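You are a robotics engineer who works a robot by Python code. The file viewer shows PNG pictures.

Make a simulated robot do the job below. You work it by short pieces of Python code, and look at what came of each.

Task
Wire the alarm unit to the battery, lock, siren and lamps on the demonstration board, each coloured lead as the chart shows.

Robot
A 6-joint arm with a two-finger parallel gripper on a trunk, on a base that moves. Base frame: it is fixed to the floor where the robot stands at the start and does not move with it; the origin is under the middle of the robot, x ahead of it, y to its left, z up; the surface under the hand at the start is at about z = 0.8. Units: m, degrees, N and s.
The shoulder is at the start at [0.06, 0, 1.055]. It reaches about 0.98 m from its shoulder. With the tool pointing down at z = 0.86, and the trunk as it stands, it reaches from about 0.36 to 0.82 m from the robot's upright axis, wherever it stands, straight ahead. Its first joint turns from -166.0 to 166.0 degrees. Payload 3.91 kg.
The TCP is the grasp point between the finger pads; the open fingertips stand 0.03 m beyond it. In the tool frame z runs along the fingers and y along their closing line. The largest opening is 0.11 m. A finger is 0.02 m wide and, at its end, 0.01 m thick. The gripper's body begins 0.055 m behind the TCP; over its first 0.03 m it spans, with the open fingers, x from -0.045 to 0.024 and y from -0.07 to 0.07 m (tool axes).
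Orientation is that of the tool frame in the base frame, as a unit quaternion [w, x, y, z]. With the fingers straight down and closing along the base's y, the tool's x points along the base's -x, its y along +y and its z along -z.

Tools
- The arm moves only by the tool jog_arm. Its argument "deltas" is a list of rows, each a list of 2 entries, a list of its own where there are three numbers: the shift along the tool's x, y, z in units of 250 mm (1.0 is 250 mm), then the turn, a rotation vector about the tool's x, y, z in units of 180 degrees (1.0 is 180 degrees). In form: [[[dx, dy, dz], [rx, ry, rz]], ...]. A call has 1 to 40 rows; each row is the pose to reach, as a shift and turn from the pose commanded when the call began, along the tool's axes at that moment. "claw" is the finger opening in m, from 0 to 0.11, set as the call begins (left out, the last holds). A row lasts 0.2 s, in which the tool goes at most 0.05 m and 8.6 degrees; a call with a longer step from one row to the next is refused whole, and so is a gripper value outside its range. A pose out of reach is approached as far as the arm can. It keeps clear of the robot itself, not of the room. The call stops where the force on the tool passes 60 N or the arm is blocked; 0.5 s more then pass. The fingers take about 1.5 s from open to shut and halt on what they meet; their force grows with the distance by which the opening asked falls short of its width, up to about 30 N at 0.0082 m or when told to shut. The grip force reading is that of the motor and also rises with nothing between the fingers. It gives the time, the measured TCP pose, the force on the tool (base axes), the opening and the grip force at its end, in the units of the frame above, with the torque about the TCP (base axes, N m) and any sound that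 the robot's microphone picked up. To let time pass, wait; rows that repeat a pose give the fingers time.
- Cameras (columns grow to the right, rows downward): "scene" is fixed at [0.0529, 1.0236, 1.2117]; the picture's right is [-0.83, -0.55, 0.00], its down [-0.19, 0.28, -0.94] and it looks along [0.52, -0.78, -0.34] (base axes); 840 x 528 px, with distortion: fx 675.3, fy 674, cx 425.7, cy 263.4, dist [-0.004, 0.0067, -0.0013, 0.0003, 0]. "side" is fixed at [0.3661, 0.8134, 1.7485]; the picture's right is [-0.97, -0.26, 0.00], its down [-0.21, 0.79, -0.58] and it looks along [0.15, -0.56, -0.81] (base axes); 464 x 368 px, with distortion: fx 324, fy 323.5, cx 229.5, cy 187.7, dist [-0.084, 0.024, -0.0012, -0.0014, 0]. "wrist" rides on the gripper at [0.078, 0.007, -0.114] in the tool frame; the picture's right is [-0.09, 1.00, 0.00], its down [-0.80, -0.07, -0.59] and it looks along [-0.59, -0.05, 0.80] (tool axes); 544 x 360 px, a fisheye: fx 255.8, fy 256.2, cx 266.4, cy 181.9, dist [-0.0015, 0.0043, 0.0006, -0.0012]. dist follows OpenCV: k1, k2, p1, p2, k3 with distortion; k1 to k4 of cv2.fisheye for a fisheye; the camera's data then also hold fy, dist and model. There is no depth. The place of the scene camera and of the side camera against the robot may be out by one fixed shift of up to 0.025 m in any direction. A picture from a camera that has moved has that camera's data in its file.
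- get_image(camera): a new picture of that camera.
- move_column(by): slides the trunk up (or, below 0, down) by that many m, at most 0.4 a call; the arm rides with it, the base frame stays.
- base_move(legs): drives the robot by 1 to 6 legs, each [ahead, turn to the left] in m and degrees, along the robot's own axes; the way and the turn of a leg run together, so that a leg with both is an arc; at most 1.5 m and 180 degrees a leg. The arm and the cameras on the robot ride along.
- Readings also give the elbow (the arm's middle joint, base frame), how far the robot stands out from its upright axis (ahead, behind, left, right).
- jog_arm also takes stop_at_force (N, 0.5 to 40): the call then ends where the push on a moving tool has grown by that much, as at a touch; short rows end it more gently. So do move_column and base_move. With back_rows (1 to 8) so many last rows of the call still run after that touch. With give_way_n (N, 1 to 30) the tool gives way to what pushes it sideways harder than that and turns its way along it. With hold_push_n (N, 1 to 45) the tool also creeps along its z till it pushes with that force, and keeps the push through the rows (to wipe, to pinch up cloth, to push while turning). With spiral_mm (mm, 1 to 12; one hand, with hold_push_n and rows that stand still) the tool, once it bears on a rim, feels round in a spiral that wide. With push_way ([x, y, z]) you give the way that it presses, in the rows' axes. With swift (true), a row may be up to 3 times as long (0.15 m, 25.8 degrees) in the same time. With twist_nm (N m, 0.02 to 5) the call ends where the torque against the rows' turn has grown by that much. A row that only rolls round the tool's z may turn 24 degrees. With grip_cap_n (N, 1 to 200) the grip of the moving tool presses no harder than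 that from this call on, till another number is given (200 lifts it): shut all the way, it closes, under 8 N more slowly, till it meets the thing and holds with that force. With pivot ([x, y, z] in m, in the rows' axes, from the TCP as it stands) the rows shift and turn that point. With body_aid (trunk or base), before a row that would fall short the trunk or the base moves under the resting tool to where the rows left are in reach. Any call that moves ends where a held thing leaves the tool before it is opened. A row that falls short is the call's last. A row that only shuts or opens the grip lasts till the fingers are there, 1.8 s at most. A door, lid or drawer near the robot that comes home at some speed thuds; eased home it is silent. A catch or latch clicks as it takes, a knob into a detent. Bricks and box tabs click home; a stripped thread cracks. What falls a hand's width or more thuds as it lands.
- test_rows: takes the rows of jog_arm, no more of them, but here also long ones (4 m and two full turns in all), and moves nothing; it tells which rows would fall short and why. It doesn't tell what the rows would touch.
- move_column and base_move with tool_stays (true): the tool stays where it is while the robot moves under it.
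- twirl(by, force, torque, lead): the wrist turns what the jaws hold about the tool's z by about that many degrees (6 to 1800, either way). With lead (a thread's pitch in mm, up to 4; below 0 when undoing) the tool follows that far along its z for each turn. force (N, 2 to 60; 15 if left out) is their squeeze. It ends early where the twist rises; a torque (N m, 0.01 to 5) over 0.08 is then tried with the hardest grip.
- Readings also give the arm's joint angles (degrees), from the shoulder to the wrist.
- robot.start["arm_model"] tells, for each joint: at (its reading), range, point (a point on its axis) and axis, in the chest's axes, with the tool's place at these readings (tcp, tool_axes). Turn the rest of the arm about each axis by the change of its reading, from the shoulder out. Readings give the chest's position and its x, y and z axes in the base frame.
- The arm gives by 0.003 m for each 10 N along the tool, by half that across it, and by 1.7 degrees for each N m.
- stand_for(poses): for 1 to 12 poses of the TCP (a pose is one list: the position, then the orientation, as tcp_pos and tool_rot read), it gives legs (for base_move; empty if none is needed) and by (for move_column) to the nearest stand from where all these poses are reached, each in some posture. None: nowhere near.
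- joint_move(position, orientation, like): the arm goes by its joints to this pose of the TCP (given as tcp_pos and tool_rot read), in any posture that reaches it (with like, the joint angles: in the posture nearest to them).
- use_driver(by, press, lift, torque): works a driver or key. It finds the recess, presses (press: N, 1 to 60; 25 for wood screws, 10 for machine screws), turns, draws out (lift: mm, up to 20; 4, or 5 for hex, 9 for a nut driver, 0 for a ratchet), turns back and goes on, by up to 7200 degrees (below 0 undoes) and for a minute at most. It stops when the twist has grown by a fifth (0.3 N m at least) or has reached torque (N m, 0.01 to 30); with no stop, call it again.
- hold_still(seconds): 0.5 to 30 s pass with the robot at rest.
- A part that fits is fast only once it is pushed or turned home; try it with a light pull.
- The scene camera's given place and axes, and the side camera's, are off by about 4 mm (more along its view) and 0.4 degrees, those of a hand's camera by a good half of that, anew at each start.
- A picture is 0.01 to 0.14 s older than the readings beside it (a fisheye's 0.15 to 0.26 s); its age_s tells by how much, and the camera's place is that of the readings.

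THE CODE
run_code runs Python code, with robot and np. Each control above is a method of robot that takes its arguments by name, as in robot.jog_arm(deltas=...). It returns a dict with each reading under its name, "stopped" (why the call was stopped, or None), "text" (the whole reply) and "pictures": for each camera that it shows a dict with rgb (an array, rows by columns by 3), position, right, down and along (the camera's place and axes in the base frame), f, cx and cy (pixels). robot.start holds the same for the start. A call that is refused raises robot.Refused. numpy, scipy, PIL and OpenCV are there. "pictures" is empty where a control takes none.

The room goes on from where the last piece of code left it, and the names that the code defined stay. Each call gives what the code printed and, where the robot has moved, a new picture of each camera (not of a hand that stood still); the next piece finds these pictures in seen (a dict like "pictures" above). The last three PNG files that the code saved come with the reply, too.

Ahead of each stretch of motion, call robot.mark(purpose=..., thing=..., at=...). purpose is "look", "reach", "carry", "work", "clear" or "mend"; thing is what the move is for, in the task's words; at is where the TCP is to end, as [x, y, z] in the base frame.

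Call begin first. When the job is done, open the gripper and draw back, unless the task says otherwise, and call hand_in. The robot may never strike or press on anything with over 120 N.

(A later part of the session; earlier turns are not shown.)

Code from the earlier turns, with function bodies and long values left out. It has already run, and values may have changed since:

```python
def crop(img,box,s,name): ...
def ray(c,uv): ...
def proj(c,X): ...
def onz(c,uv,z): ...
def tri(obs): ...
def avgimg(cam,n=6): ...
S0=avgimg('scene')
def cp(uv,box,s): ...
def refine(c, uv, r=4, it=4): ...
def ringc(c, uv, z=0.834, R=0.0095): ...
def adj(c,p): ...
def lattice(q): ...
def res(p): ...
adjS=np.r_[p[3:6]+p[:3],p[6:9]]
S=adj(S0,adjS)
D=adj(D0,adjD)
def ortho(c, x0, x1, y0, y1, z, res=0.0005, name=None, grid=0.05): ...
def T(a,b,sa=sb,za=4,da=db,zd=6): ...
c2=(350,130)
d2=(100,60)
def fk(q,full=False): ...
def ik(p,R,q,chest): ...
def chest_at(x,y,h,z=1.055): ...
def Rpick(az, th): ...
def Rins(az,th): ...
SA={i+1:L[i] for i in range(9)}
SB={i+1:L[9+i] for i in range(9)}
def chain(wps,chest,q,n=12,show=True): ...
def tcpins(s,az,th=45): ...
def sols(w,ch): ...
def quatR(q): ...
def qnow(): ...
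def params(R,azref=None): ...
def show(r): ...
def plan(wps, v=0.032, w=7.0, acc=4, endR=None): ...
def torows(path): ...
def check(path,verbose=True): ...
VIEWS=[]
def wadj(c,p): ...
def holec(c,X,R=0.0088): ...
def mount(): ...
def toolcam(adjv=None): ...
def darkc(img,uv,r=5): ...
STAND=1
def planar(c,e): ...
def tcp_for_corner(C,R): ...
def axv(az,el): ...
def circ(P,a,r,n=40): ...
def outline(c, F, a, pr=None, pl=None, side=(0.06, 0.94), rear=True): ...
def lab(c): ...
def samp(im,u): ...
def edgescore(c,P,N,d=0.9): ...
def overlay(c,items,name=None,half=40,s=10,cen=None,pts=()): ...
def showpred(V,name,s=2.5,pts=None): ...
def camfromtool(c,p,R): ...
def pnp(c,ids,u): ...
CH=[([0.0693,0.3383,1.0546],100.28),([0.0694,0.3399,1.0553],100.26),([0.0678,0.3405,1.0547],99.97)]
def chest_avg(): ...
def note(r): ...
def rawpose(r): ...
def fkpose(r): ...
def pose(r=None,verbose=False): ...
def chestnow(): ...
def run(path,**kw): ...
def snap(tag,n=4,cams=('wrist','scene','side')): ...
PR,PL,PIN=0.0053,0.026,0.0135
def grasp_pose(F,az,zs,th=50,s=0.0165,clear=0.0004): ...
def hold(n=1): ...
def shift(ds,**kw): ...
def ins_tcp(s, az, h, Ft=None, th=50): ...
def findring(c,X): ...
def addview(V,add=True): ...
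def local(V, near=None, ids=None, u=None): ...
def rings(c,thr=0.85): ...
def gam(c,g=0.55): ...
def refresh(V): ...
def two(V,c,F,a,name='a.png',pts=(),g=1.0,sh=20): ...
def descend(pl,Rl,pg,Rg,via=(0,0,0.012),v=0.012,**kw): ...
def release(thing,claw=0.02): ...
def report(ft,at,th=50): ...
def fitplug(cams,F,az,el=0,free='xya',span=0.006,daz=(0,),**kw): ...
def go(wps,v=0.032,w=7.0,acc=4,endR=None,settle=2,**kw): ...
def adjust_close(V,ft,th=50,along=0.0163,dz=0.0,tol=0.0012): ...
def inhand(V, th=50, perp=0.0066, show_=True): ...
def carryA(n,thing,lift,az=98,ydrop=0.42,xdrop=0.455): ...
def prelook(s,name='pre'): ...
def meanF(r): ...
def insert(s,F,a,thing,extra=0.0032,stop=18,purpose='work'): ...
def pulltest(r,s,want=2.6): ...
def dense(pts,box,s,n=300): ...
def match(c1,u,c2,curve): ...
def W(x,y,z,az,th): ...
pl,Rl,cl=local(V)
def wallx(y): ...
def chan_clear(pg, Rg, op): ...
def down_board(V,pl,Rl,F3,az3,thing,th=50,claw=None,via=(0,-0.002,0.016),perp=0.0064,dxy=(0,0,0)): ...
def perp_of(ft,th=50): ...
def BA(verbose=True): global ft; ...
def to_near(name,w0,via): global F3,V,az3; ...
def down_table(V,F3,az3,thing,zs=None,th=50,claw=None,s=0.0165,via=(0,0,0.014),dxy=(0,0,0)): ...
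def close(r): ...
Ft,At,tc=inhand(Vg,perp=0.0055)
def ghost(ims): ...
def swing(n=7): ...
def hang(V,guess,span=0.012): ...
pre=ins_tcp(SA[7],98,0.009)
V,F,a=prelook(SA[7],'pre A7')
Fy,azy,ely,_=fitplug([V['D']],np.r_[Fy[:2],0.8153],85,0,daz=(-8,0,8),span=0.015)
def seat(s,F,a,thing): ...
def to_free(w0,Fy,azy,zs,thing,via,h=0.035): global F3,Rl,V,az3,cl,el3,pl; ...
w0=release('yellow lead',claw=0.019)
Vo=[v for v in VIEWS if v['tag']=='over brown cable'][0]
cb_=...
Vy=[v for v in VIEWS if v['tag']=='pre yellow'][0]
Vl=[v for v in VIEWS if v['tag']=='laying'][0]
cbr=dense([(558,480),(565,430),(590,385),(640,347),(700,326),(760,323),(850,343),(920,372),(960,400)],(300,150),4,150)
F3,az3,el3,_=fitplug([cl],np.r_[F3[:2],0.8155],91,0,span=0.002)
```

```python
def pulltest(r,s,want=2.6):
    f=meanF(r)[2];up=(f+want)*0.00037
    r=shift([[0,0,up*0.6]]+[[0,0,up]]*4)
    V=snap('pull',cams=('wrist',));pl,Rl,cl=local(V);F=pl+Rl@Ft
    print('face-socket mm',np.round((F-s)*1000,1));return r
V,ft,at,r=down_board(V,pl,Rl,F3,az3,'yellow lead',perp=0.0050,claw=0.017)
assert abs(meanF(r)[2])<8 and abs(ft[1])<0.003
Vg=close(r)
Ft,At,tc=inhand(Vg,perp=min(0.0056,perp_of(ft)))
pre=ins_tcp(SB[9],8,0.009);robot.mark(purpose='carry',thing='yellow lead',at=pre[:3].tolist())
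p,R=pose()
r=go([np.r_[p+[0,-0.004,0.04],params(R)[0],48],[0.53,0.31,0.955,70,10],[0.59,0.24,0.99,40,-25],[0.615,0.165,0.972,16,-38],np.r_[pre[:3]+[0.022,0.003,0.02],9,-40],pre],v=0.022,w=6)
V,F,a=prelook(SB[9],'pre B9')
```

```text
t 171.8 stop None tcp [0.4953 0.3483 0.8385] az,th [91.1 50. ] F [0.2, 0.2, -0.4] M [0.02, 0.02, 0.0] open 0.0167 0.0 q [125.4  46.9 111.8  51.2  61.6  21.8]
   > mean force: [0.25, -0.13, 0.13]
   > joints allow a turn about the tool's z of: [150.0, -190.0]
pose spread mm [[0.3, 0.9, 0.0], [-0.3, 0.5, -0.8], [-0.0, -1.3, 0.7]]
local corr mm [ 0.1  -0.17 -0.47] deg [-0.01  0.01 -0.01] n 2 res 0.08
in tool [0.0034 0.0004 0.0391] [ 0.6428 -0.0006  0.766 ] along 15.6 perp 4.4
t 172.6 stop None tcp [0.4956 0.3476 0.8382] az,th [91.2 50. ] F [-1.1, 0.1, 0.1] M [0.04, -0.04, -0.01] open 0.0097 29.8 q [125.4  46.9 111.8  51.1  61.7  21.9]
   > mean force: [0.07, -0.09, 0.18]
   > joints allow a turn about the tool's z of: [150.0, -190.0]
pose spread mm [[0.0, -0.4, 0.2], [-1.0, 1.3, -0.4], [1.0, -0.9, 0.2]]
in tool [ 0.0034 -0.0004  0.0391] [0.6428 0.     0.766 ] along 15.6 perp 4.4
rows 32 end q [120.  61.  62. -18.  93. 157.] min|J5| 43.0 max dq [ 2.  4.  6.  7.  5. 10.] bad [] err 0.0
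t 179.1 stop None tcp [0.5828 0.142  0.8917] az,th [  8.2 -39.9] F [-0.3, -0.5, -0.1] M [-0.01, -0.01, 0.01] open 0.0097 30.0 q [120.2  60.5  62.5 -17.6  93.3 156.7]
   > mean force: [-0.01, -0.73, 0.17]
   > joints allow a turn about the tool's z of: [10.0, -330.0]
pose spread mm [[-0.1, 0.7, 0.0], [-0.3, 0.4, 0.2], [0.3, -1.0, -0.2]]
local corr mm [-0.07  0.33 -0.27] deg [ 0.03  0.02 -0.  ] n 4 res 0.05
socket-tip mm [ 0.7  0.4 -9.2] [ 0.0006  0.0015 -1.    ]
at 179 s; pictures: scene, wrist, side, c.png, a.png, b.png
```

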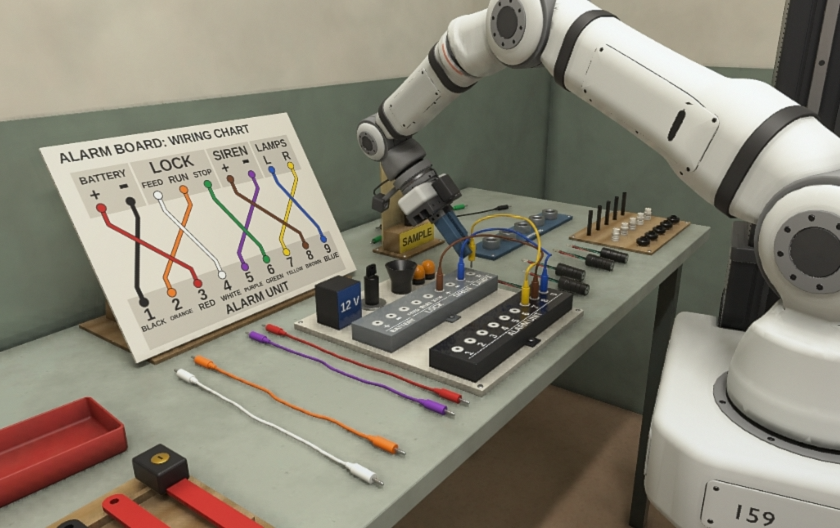

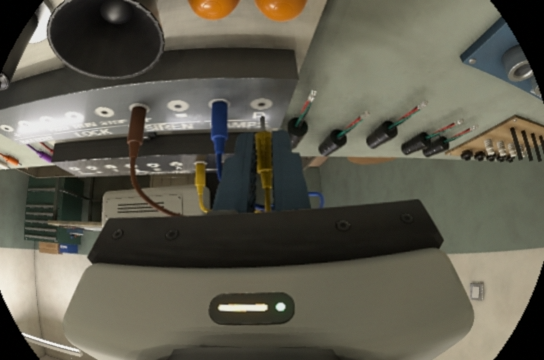

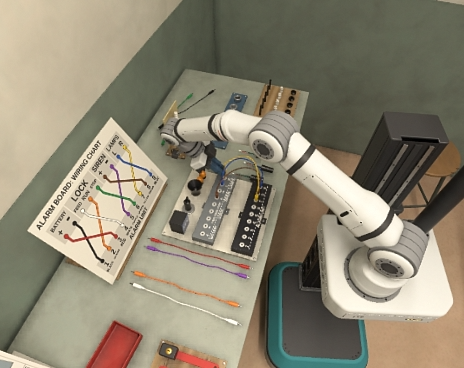

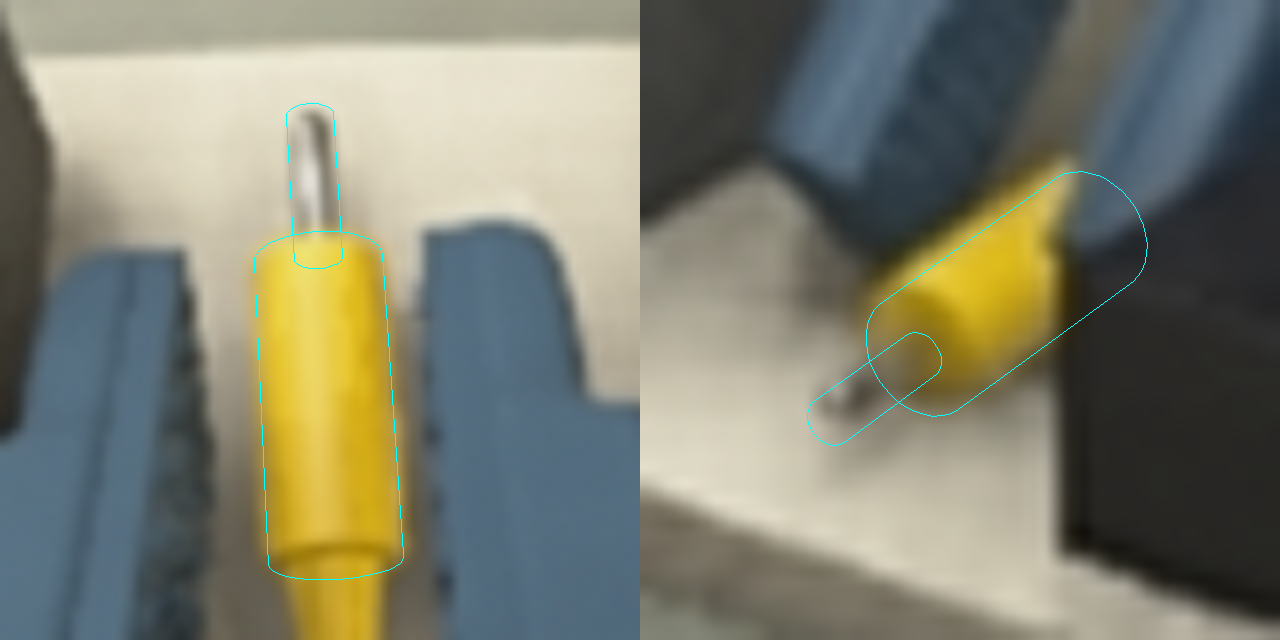

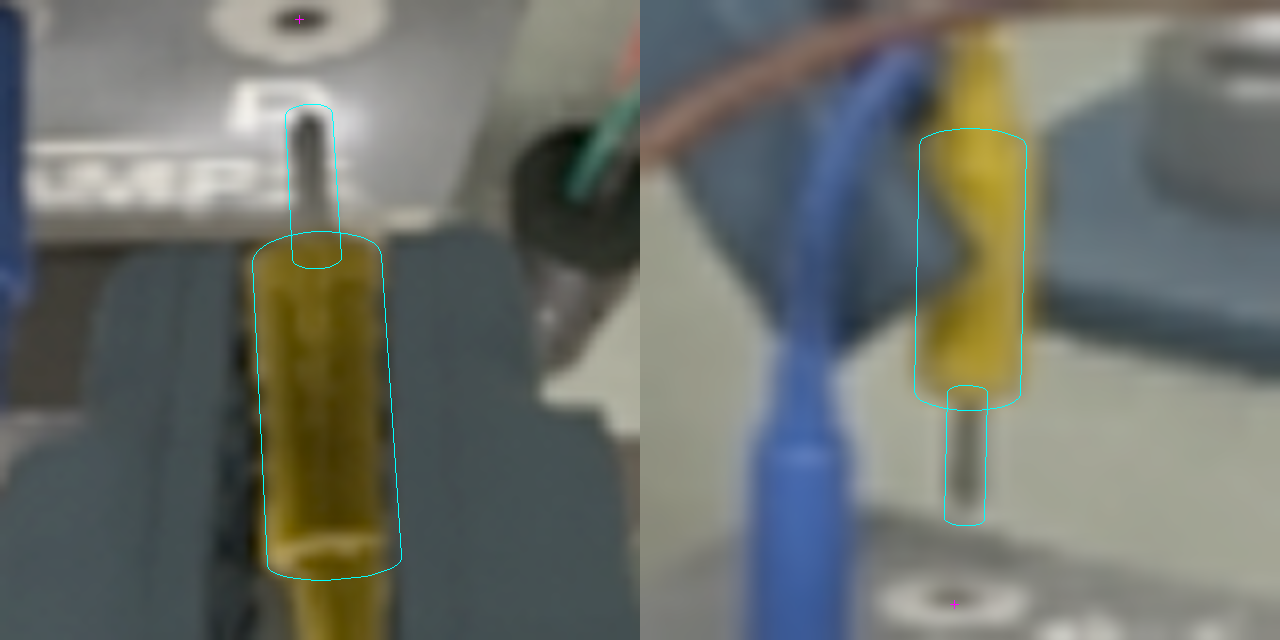

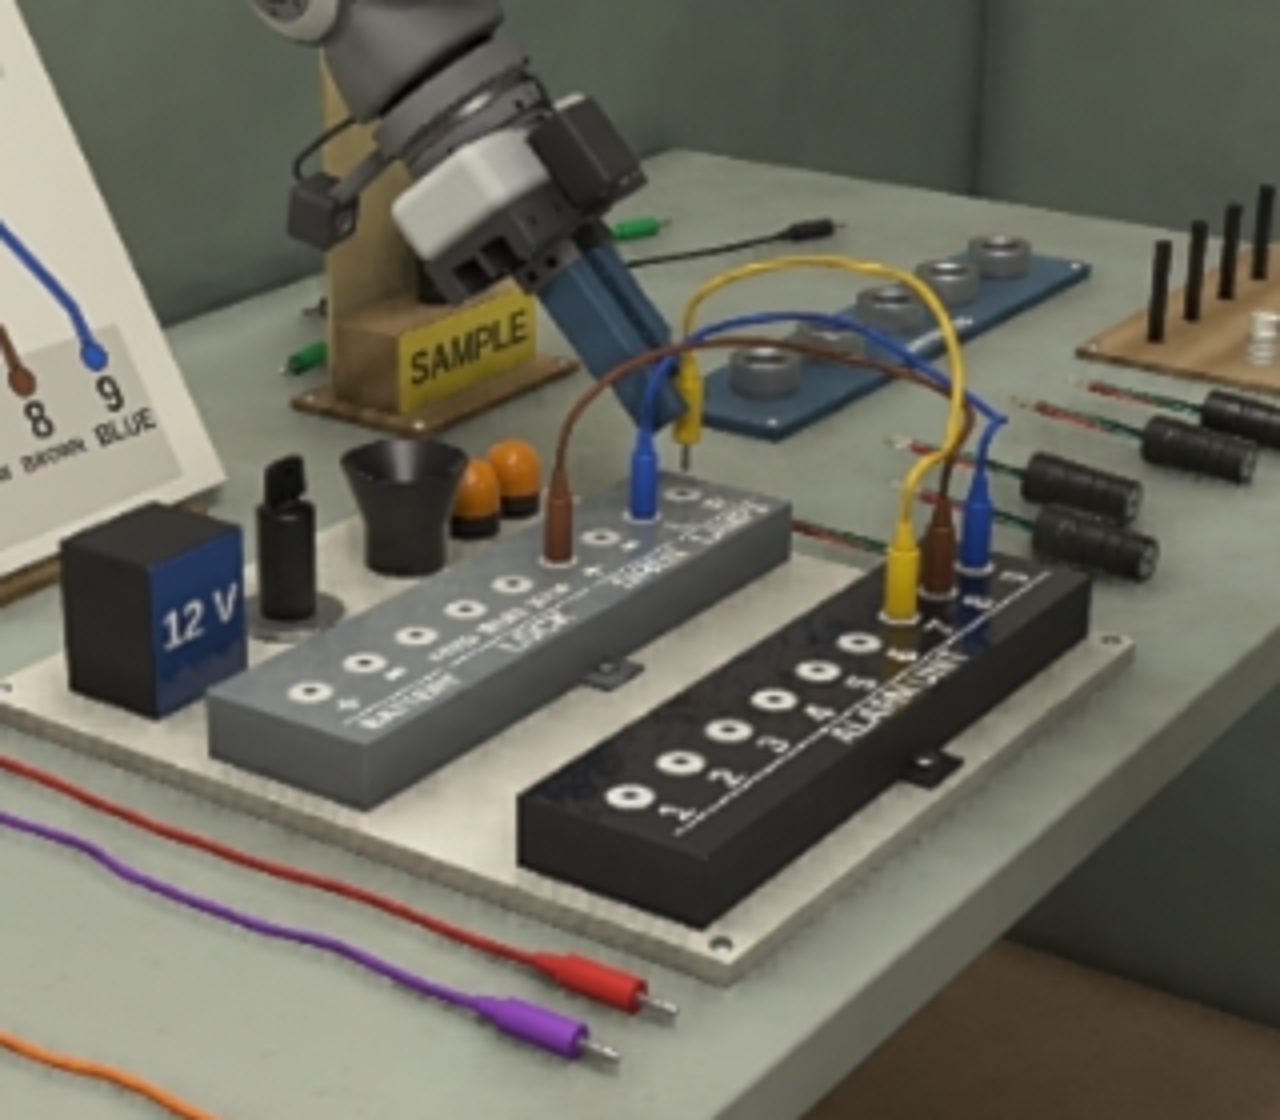

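```python
seat(SB[9],F,a,'yellow lead')
```

```text
t 181.5 stop None tcp [0.5844 0.1424 0.8679] az,th [  8.2 -40.4] F [-1.5, -0.3, 9.5] M [-0.01, 0.27, 0.0] open 0.0097 29.6 q [120.   63.1  61.5 -17.7  92.3 157.2]
   > mean force: [-0.96, -0.02, 8.68]
   > joints allow a turn about the tool's z of: [10.0, -330.0]
   > heard: snap
pose spread mm [[-0.5, -0.2, -0.4], [-0.4, 1.2, -0.7], [0.9, -1.0, 1.1]]
local corr mm [-0.78  0.41  0.9 ] deg [ 0.04  0.01 -0.01] n 5 res 0.34
face-socket mm [-0.1  0.   0.2]
t 182.6 stop None tcp [0.5837 0.1425 0.8679] az,th [  8.2 -39.9] F [-0.3, 0.8, -6.2] M [0.02, -0.15, 0.02] open 0.0097 29.9 q [120.1  62.5  62.3 -17.5  91.5 157.2]
   > mean force: [-0.14, 0.45, -4.34]
   > joints allow a turn about the tool's z of: [10.0, -330.0]
pose spread mm [[-0.2, -0.4, -0.2], [-0.5, 0.9, 0.7], [0.7, -0.5, -0.5]]
local corr mm [-0.46  0.21  0.69] deg [ 0.06  0.01 -0.02] n 5 res 0.4
face-socket mm [-0.2  0.  -0.2]
at 183 s; pictures: scene, wrist, side, a.png
```

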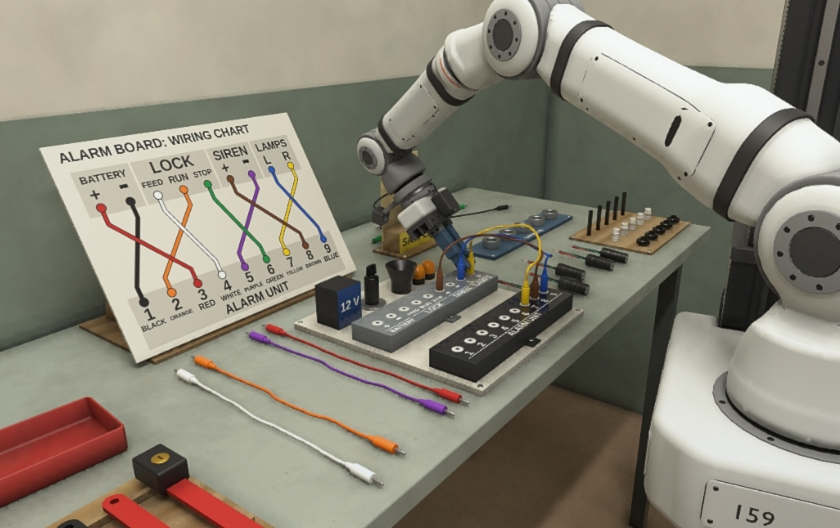

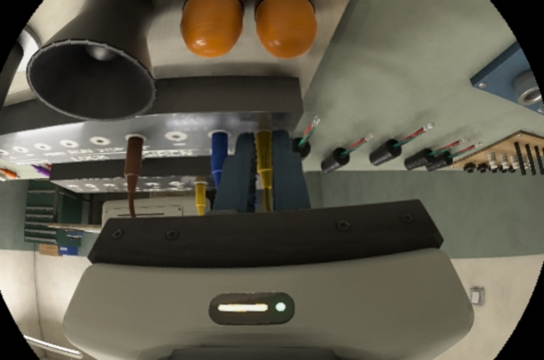

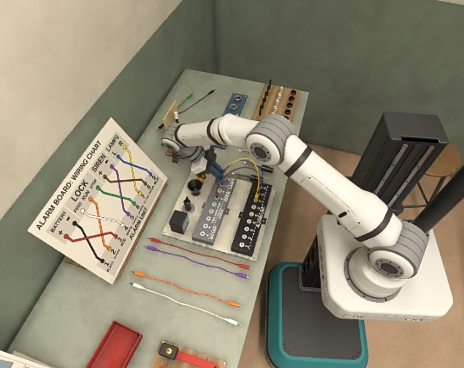

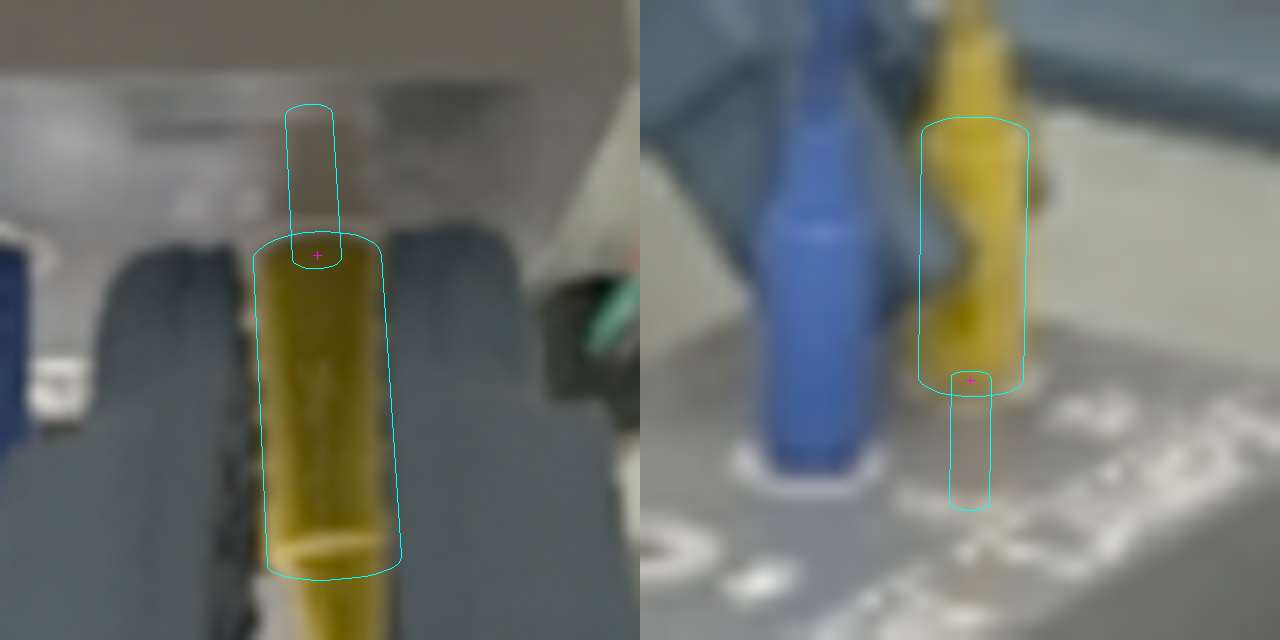

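```python
V=snap('plan drive');
crop(V['side']['rgb'],(250,170,464,368),5,'a.png')
crop(V['scene']['rgb'],(600,200,840,528),4,'b.png')
ortho(adj(S0,adjS),0.68,0.98,-0.45,0.08,0.8053,0.0005,'c.png',0.05);
print('table corners',T((1440,388),(1250,193),c2,4,d2,6),T((478,229),(513,53),c2,4,d2,6))
print('sample top',T((121,120),(378,358),c2,4,d2,6),T((269,83),(455,241),c2,4,d2,6))
print('green R',T((436,307),(541,216),c2,4,d2,6),'black R',T((614,309),(668,193),c2,4,d2,6))
```

```text
pose spread mm [[-0.2, -0.4, -0.2], [-0.5, 0.9, 0.7], [0.7, -0.5, -0.5]]
table corners (array([ 0.3231, -0.4727,  0.7988]), [array([-0.2,  0. ]), array([ 0.1, -0. ])]) (array([ 0.9365, -0.4976,  0.8002]), [array([-0.2,  0. ]), array([ 0.1, -0. ])])
sample top (array([0.8065, 0.0515, 0.9796]), [array([ 0.2, -0.1]), array([-0.1,  0.1])]) (array([ 0.7991, -0.0571,  0.9805]), [array([ 0.2, -0.1]), array([-0.1,  0.1])])
green R (array([ 0.8425, -0.2921,  0.808 ]), [array([ 0.6, -0.2]), array([-0.3,  0.1])]) black R (array([ 0.756 , -0.3454,  0.807 ]), [array([-0.4,  0.1]), array([ 0.2, -0.1])])
at 183 s; pictures: a.png, b.png, c.png
```

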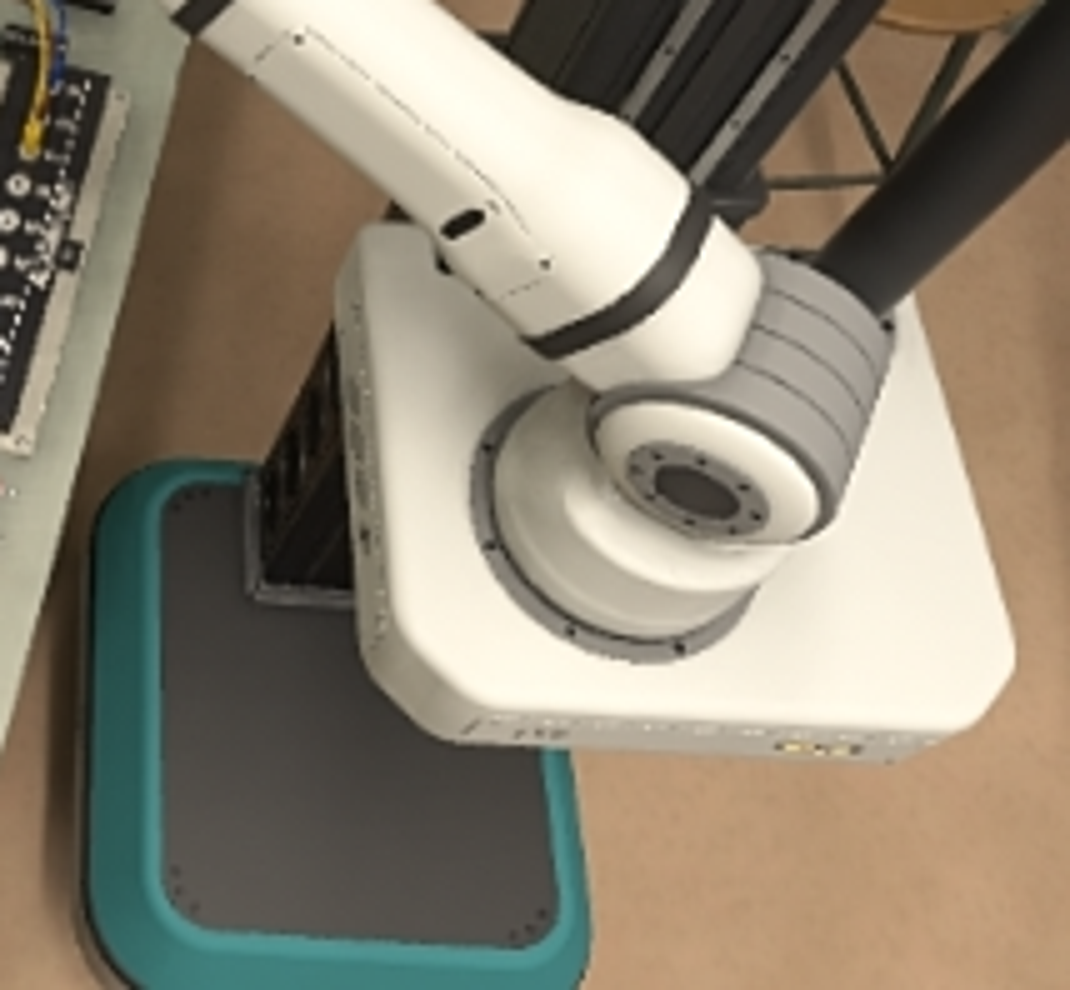

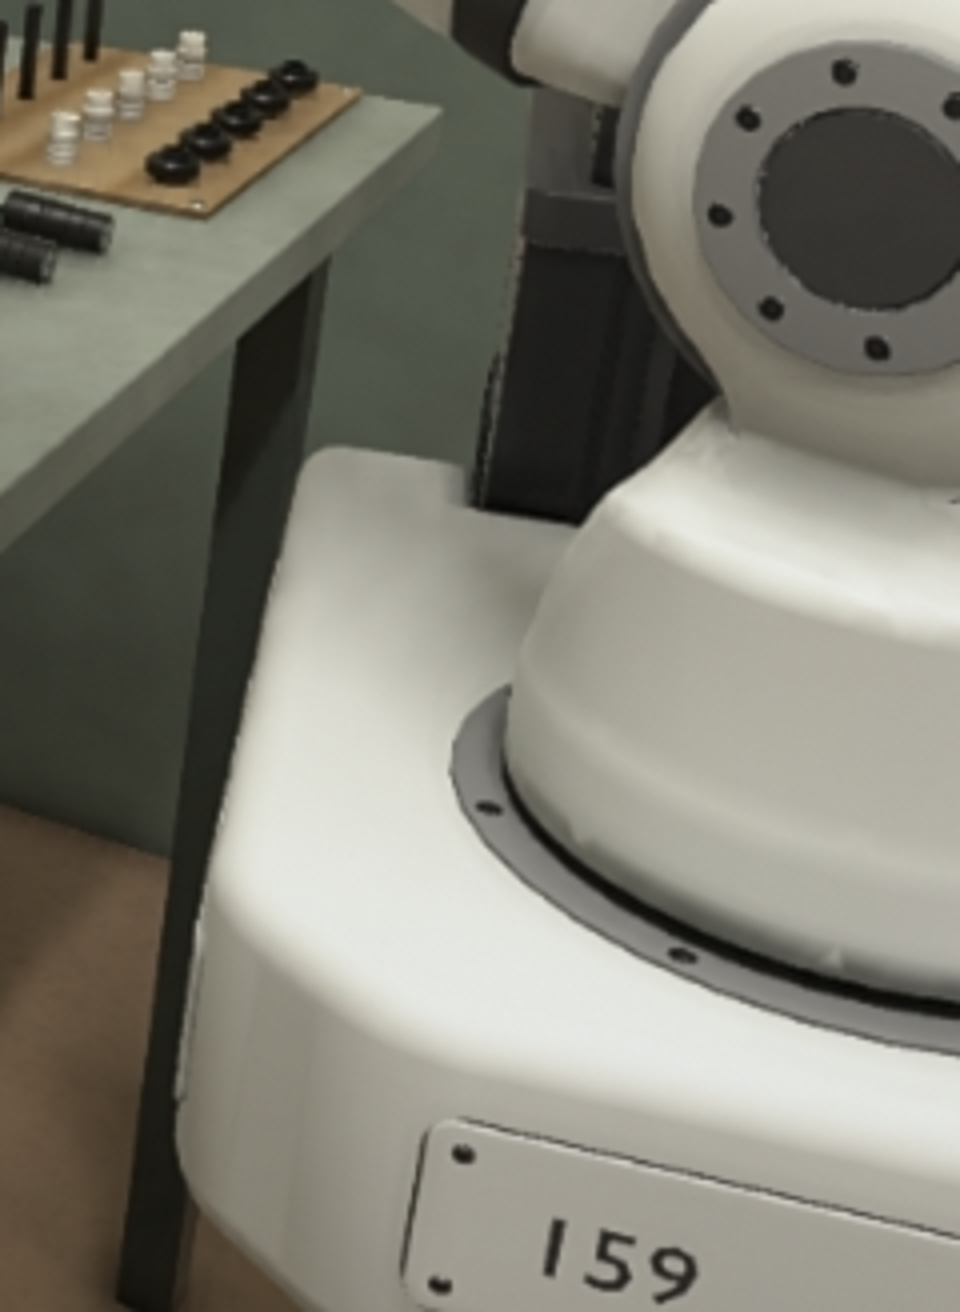

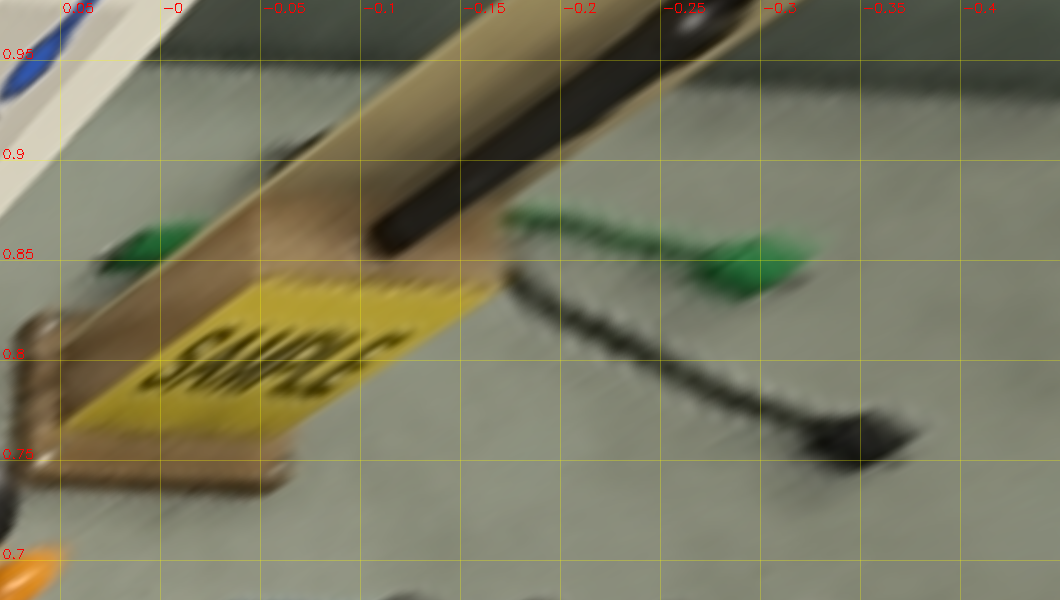

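```python
cpos,cR=chestnow();print(cpos)
X,e=tri([(S,cp((489,807),(600,200),4)),(D,cp((571,631),(250,170),5))]);print('ring screw',X,e)
zt=X[2]-0.006
for uv in [(362,232),(385,590),(400,640),(470,705),(950,728),(1015,660),(915,295)]:
    print(uv,cR.T@(onz(D,cp(uv,(250,170),5),zt)-cpos))
for uv in [(310,455),(215,860)]: print('S',cR.T@(onz(S,cp(uv,(600,200),4),zt)-cpos))
print('leg foot',onz(S,cp((118,1300),(600,200),4),0),onz(S,cp((172,1311),(600,200),4),0))
# wall: vertical corner line of the room seen by both cameras
def vline(c,uv): d=ray(c,np.array(uv,float));return c['position'][:2],d[:2]/np.linalg.norm(d[:2])
p1,d1=vline(S,cp((778,240),c2,4));p2,d2_=vline(D,cp((700,60),d2,6))
t=np.linalg.solve(np.c_[d1,-d2_],p2-p1);print('room corner',p1+t[0]*d1)
for sh,h in (((0.165,-0.03),88),((0.18,-0.07),0),((0.15,-0.05),95)):
  ch=chest_at(sh[0]-0.06*np.cos(np.radians(h)),sh[1]-0.06*np.sin(np.radians(h)),h)
  for th in (40,45,50):
    pg,Rg=grasp_pose([0.841,-0.306,0.805],256,0.8,th=th)
    q,e=ik(pg,Rg,[h+10,70,40,-45,90,-40],ch);_,_,pts,_=fk(q,True);pts=pts@ch[1].T+ch[0]
    el,wr=pts[2],pts[4];c=np.array([0.80,-0.057,0.98]);u=(wr-el)/np.linalg.norm(wr-el);dist=np.linalg.norm((c-el)-u*((c-el)@u))
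    print(sh,h,th,np.round(q),round(e,4),'wrist',wr,'forearm axis to stand corner',round(dist,3))
for th in (40,45,50):
    print(th,[np.round(q).astype(int).tolist() for q in sols(ins_tcp(SA[6],92,0,Ft=np.array([-0.01,0,0.03])+0.019*np.array([np.cos(np.radians(th)),0,np.sin(np.radians(th))]),th=th)-[0,0,PIN,0,0],chestnow())][:1])
```

```text
[0.0679 0.3405 1.0547]
ring screw [0.1083 0.4963 0.9396] [array([17.2, -4.3]), array([-5.2,  1.3])]
(362, 232) [-0.0924 -0.1413 -0.1211]
(385, 590) [ 0.124  -0.1463 -0.1211]
(400, 640) [ 0.1499 -0.1407 -0.1211]
(470, 705) [ 0.1809 -0.108  -0.1211]
(950, 728) [ 0.1803  0.1387 -0.1211]
(1015, 660) [ 0.1437  0.1836 -0.1211]
(915, 295) [-0.0719  0.1879 -0.1211]
S [-0.0192 -0.126  -0.1211]
S [ 0.1894 -0.1274 -0.1211]
leg foot [ 0.3996 -0.4229  0.    ] [ 0.3678 -0.4321  0.    ]
room corner [ 0.9052 -0.9159]
(0.165, -0.03) 88 40 [ 98.  71.  51. -43.  69. -65.] 0.0 wrist [ 0.8797 -0.1508  0.9868] forearm axis to stand corner 0.092
(0.165, -0.03) 88 45 [ 96.  73.  50. -48.  71. -63.] 0.0 wrist [ 0.8835 -0.1356  0.9736] forearm axis to stand corner 0.075
(0.165, -0.03) 88 50 [ 95.  74.  48. -52.  74. -60.] 0.0 wrist [ 0.887  -0.1216  0.9591] forearm axis to stand corner 0.058
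(0.18, -0.07) 0 40 [  7.  67.  59. -44.  67. -60.] 0.0 wrist [ 0.8797 -0.1508  0.9868] forearm axis to stand corner 0.099
(0.18, -0.07) 0 45 [  5.  69.  58. -48.  70. -57.] 0.0 wrist [ 0.8835 -0.1356  0.9736] forearm axis to stand corner 0.081
(0.18, -0.07) 0 50 [  4.  71.  56. -52.  74. -55.] 0.0 wrist [ 0.887  -0.1215  0.9591] forearm axis to stand corner 0.065
(0.15, -0.05) 95 40 [103.  74.  45. -42.  72. -66.] 0.0 wrist [ 0.8797 -0.1508  0.9868] forearm axis to stand corner 0.092
(0.15, -0.05) 95 45 [102.  75.  44. -47.  75. -64.] 0.0 wrist [ 0.8835 -0.1356  0.9736] forearm axis to stand corner 0.075
(0.15, -0.05) 95 50 [101.  77.  42. -51.  78. -62.] 0.0 wrist [ 0.887  -0.1216  0.9591] forearm axis to stand corner 0.058
40 [[97, 36, 133, -80, 51, 166]]
45 [[99, 34, 134, -78, 46, 162]]
50 [[101, 31, 134, -76, 41, 157]]
at 183 s; pictures: none, as the robot has not moved
```

```python
w0=release('yellow lead',claw=0.018)
robot.mark(purpose='reach',thing='green lead',at=[0.69,-0.22,1.06])
r=go([w0,[0.625,0.165,0.99,40,-20],[0.61,0.21,1.06,140,5]],w=8,settle=0)
def drive(legs,**kw):
    global CH,STAND
    r=robot.base_move(legs=legs,**kw);CH=[];note(r);STAND+=1;show(r);print(r['robot x, y, heading'],r['chest position']);return r
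r=drive([[-0.45,0]])
V=snap('at fetch stand')
crop(V['wrist']['rgb'],(0,0,544,360),2.5,'a.png')
crop(V['scene']['rgb'],(400,210,600,350),6,'b.png')
```

```text
t 183.4 stop None tcp [0.584  0.1422 0.868 ] az,th [  8.2 -39.8] F [-0.2, -0.2, 0.2] M [0.0, -0.01, 0.0] open 0.0185 0.1 q [120.1  62.6  62.1 -17.5  91.6 157.1]
   > joints allow a turn about the tool's z of: [10.0, -330.0]
rows 24 end q [120.  32.  81.   2.  72.  20.] min|J5| 63.0 max dq [1. 5. 5. 2. 5. 9.] bad [] err 0.0
t 188.6 stop None tcp [0.6108 0.2116 1.0605] az,th [139.9   5. ] F [-0.2, 0.5, -0.4] M [0.02, -0.04, 0.01] open 0.0185 0.1 q [119.5  32.1  80.7   1.8  71.8  20.1]
   > joints allow a turn about the tool's z of: [150.0, -190.0]
t 192.2 stop None tcp [ 0.692  -0.2237  1.0608] az,th [140.5   5. ] F [-0.9, 0.3, -0.2] M [0.0, 0.0, -0.02] open 0.0185 0.2 q [119.5  32.2  80.7   1.8  71.9  20.1]
[0.1492, -0.0978, 100.7] [0.1484, -0.1002, 1.0559]
pose spread mm [[0.1, 0.3, -1.0], [-0.2, 0.7, 0.2], [0.1, -1.0, 0.8]]
at 192 s; pictures: scene, wrist, side, a.png, b.png
```

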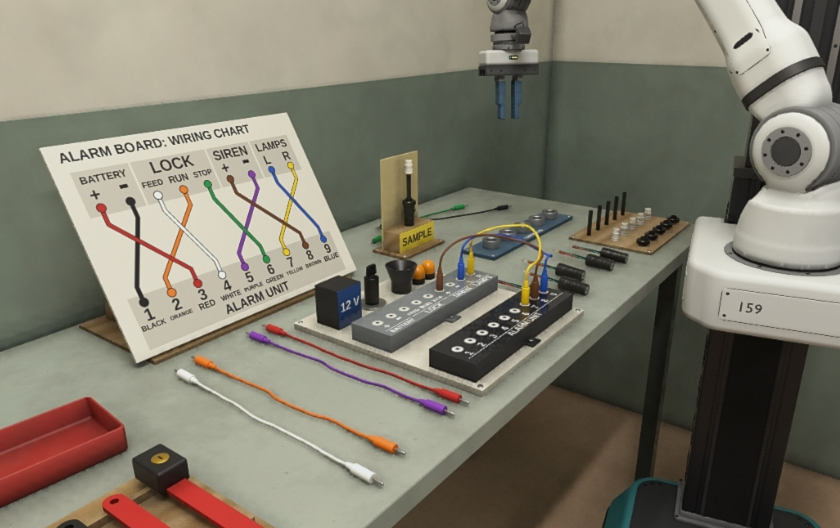

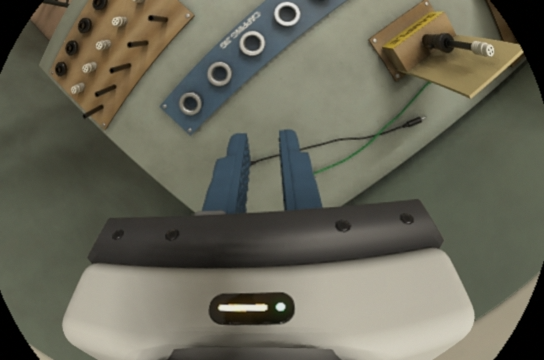

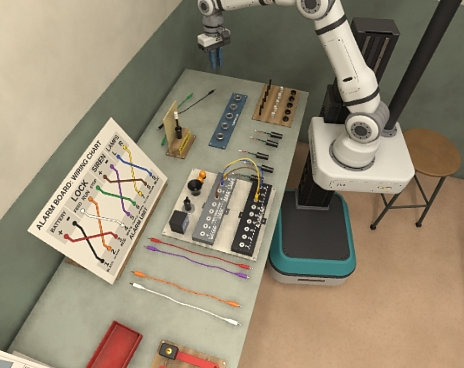

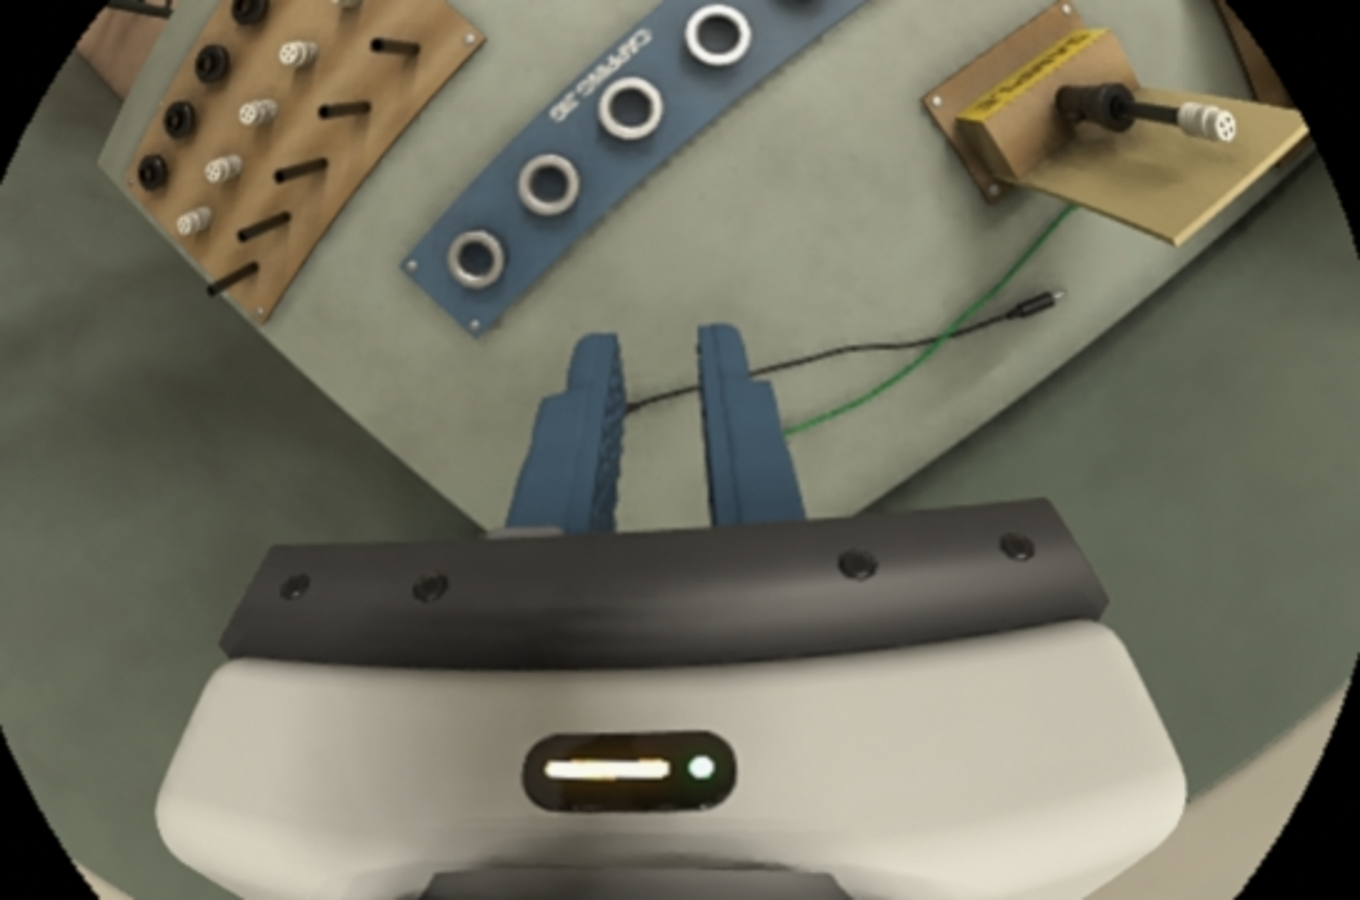

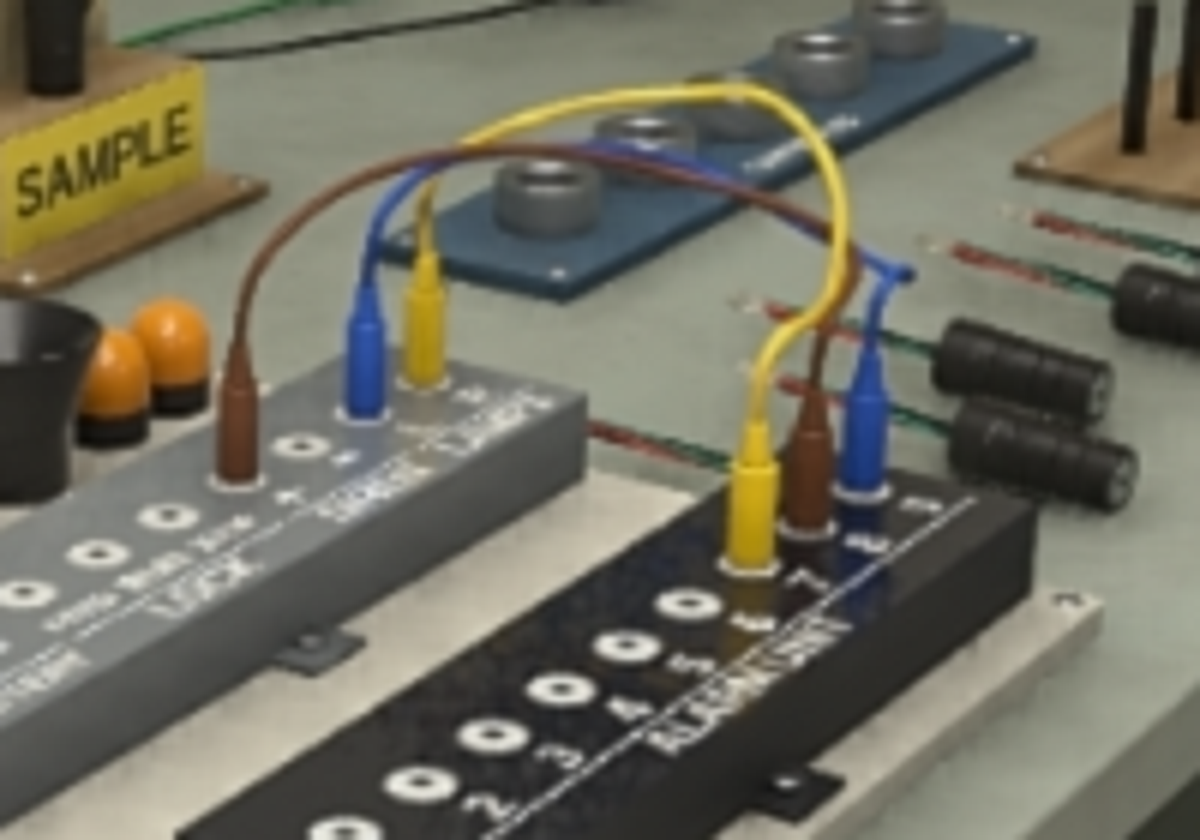

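```python
crop(V['wrist']['rgb'],(350,105,440,160),14,'a.png')
ortho(V['cw'],0.70,1.0,-0.42,0.04,0.802,0.0004,'b.png',0.05)
print('stand corner',tri([(V['cw'],cp((1177,243),(0,0),2.5)),(S,cp((269,83),c2,4))]))
print('screw',onz(V['cw'],cp((474,325),(0,0),2.5),0.806),onz(D,cp((806,204),d2,6),0.806))
Fg,azg,_,_=fitplug([V['S'],V['D']],np.array([0.842,-0.307,0.8053]),256,daz=(-10,0,10),span=0.008);print(Fg,azg)
```

```text
stand corner (array([ 0.7991, -0.0547,  0.9815]), [array([-0.9, -0.6]), array([-0.5, -0.4])])
screw [ 0.6531 -0.3584  0.806 ] [ 0.6513 -0.3598  0.806 ]
[ 0.8399 -0.305   0.8053] 247.91052439703677
at 192 s; pictures: a.png, b.png
```

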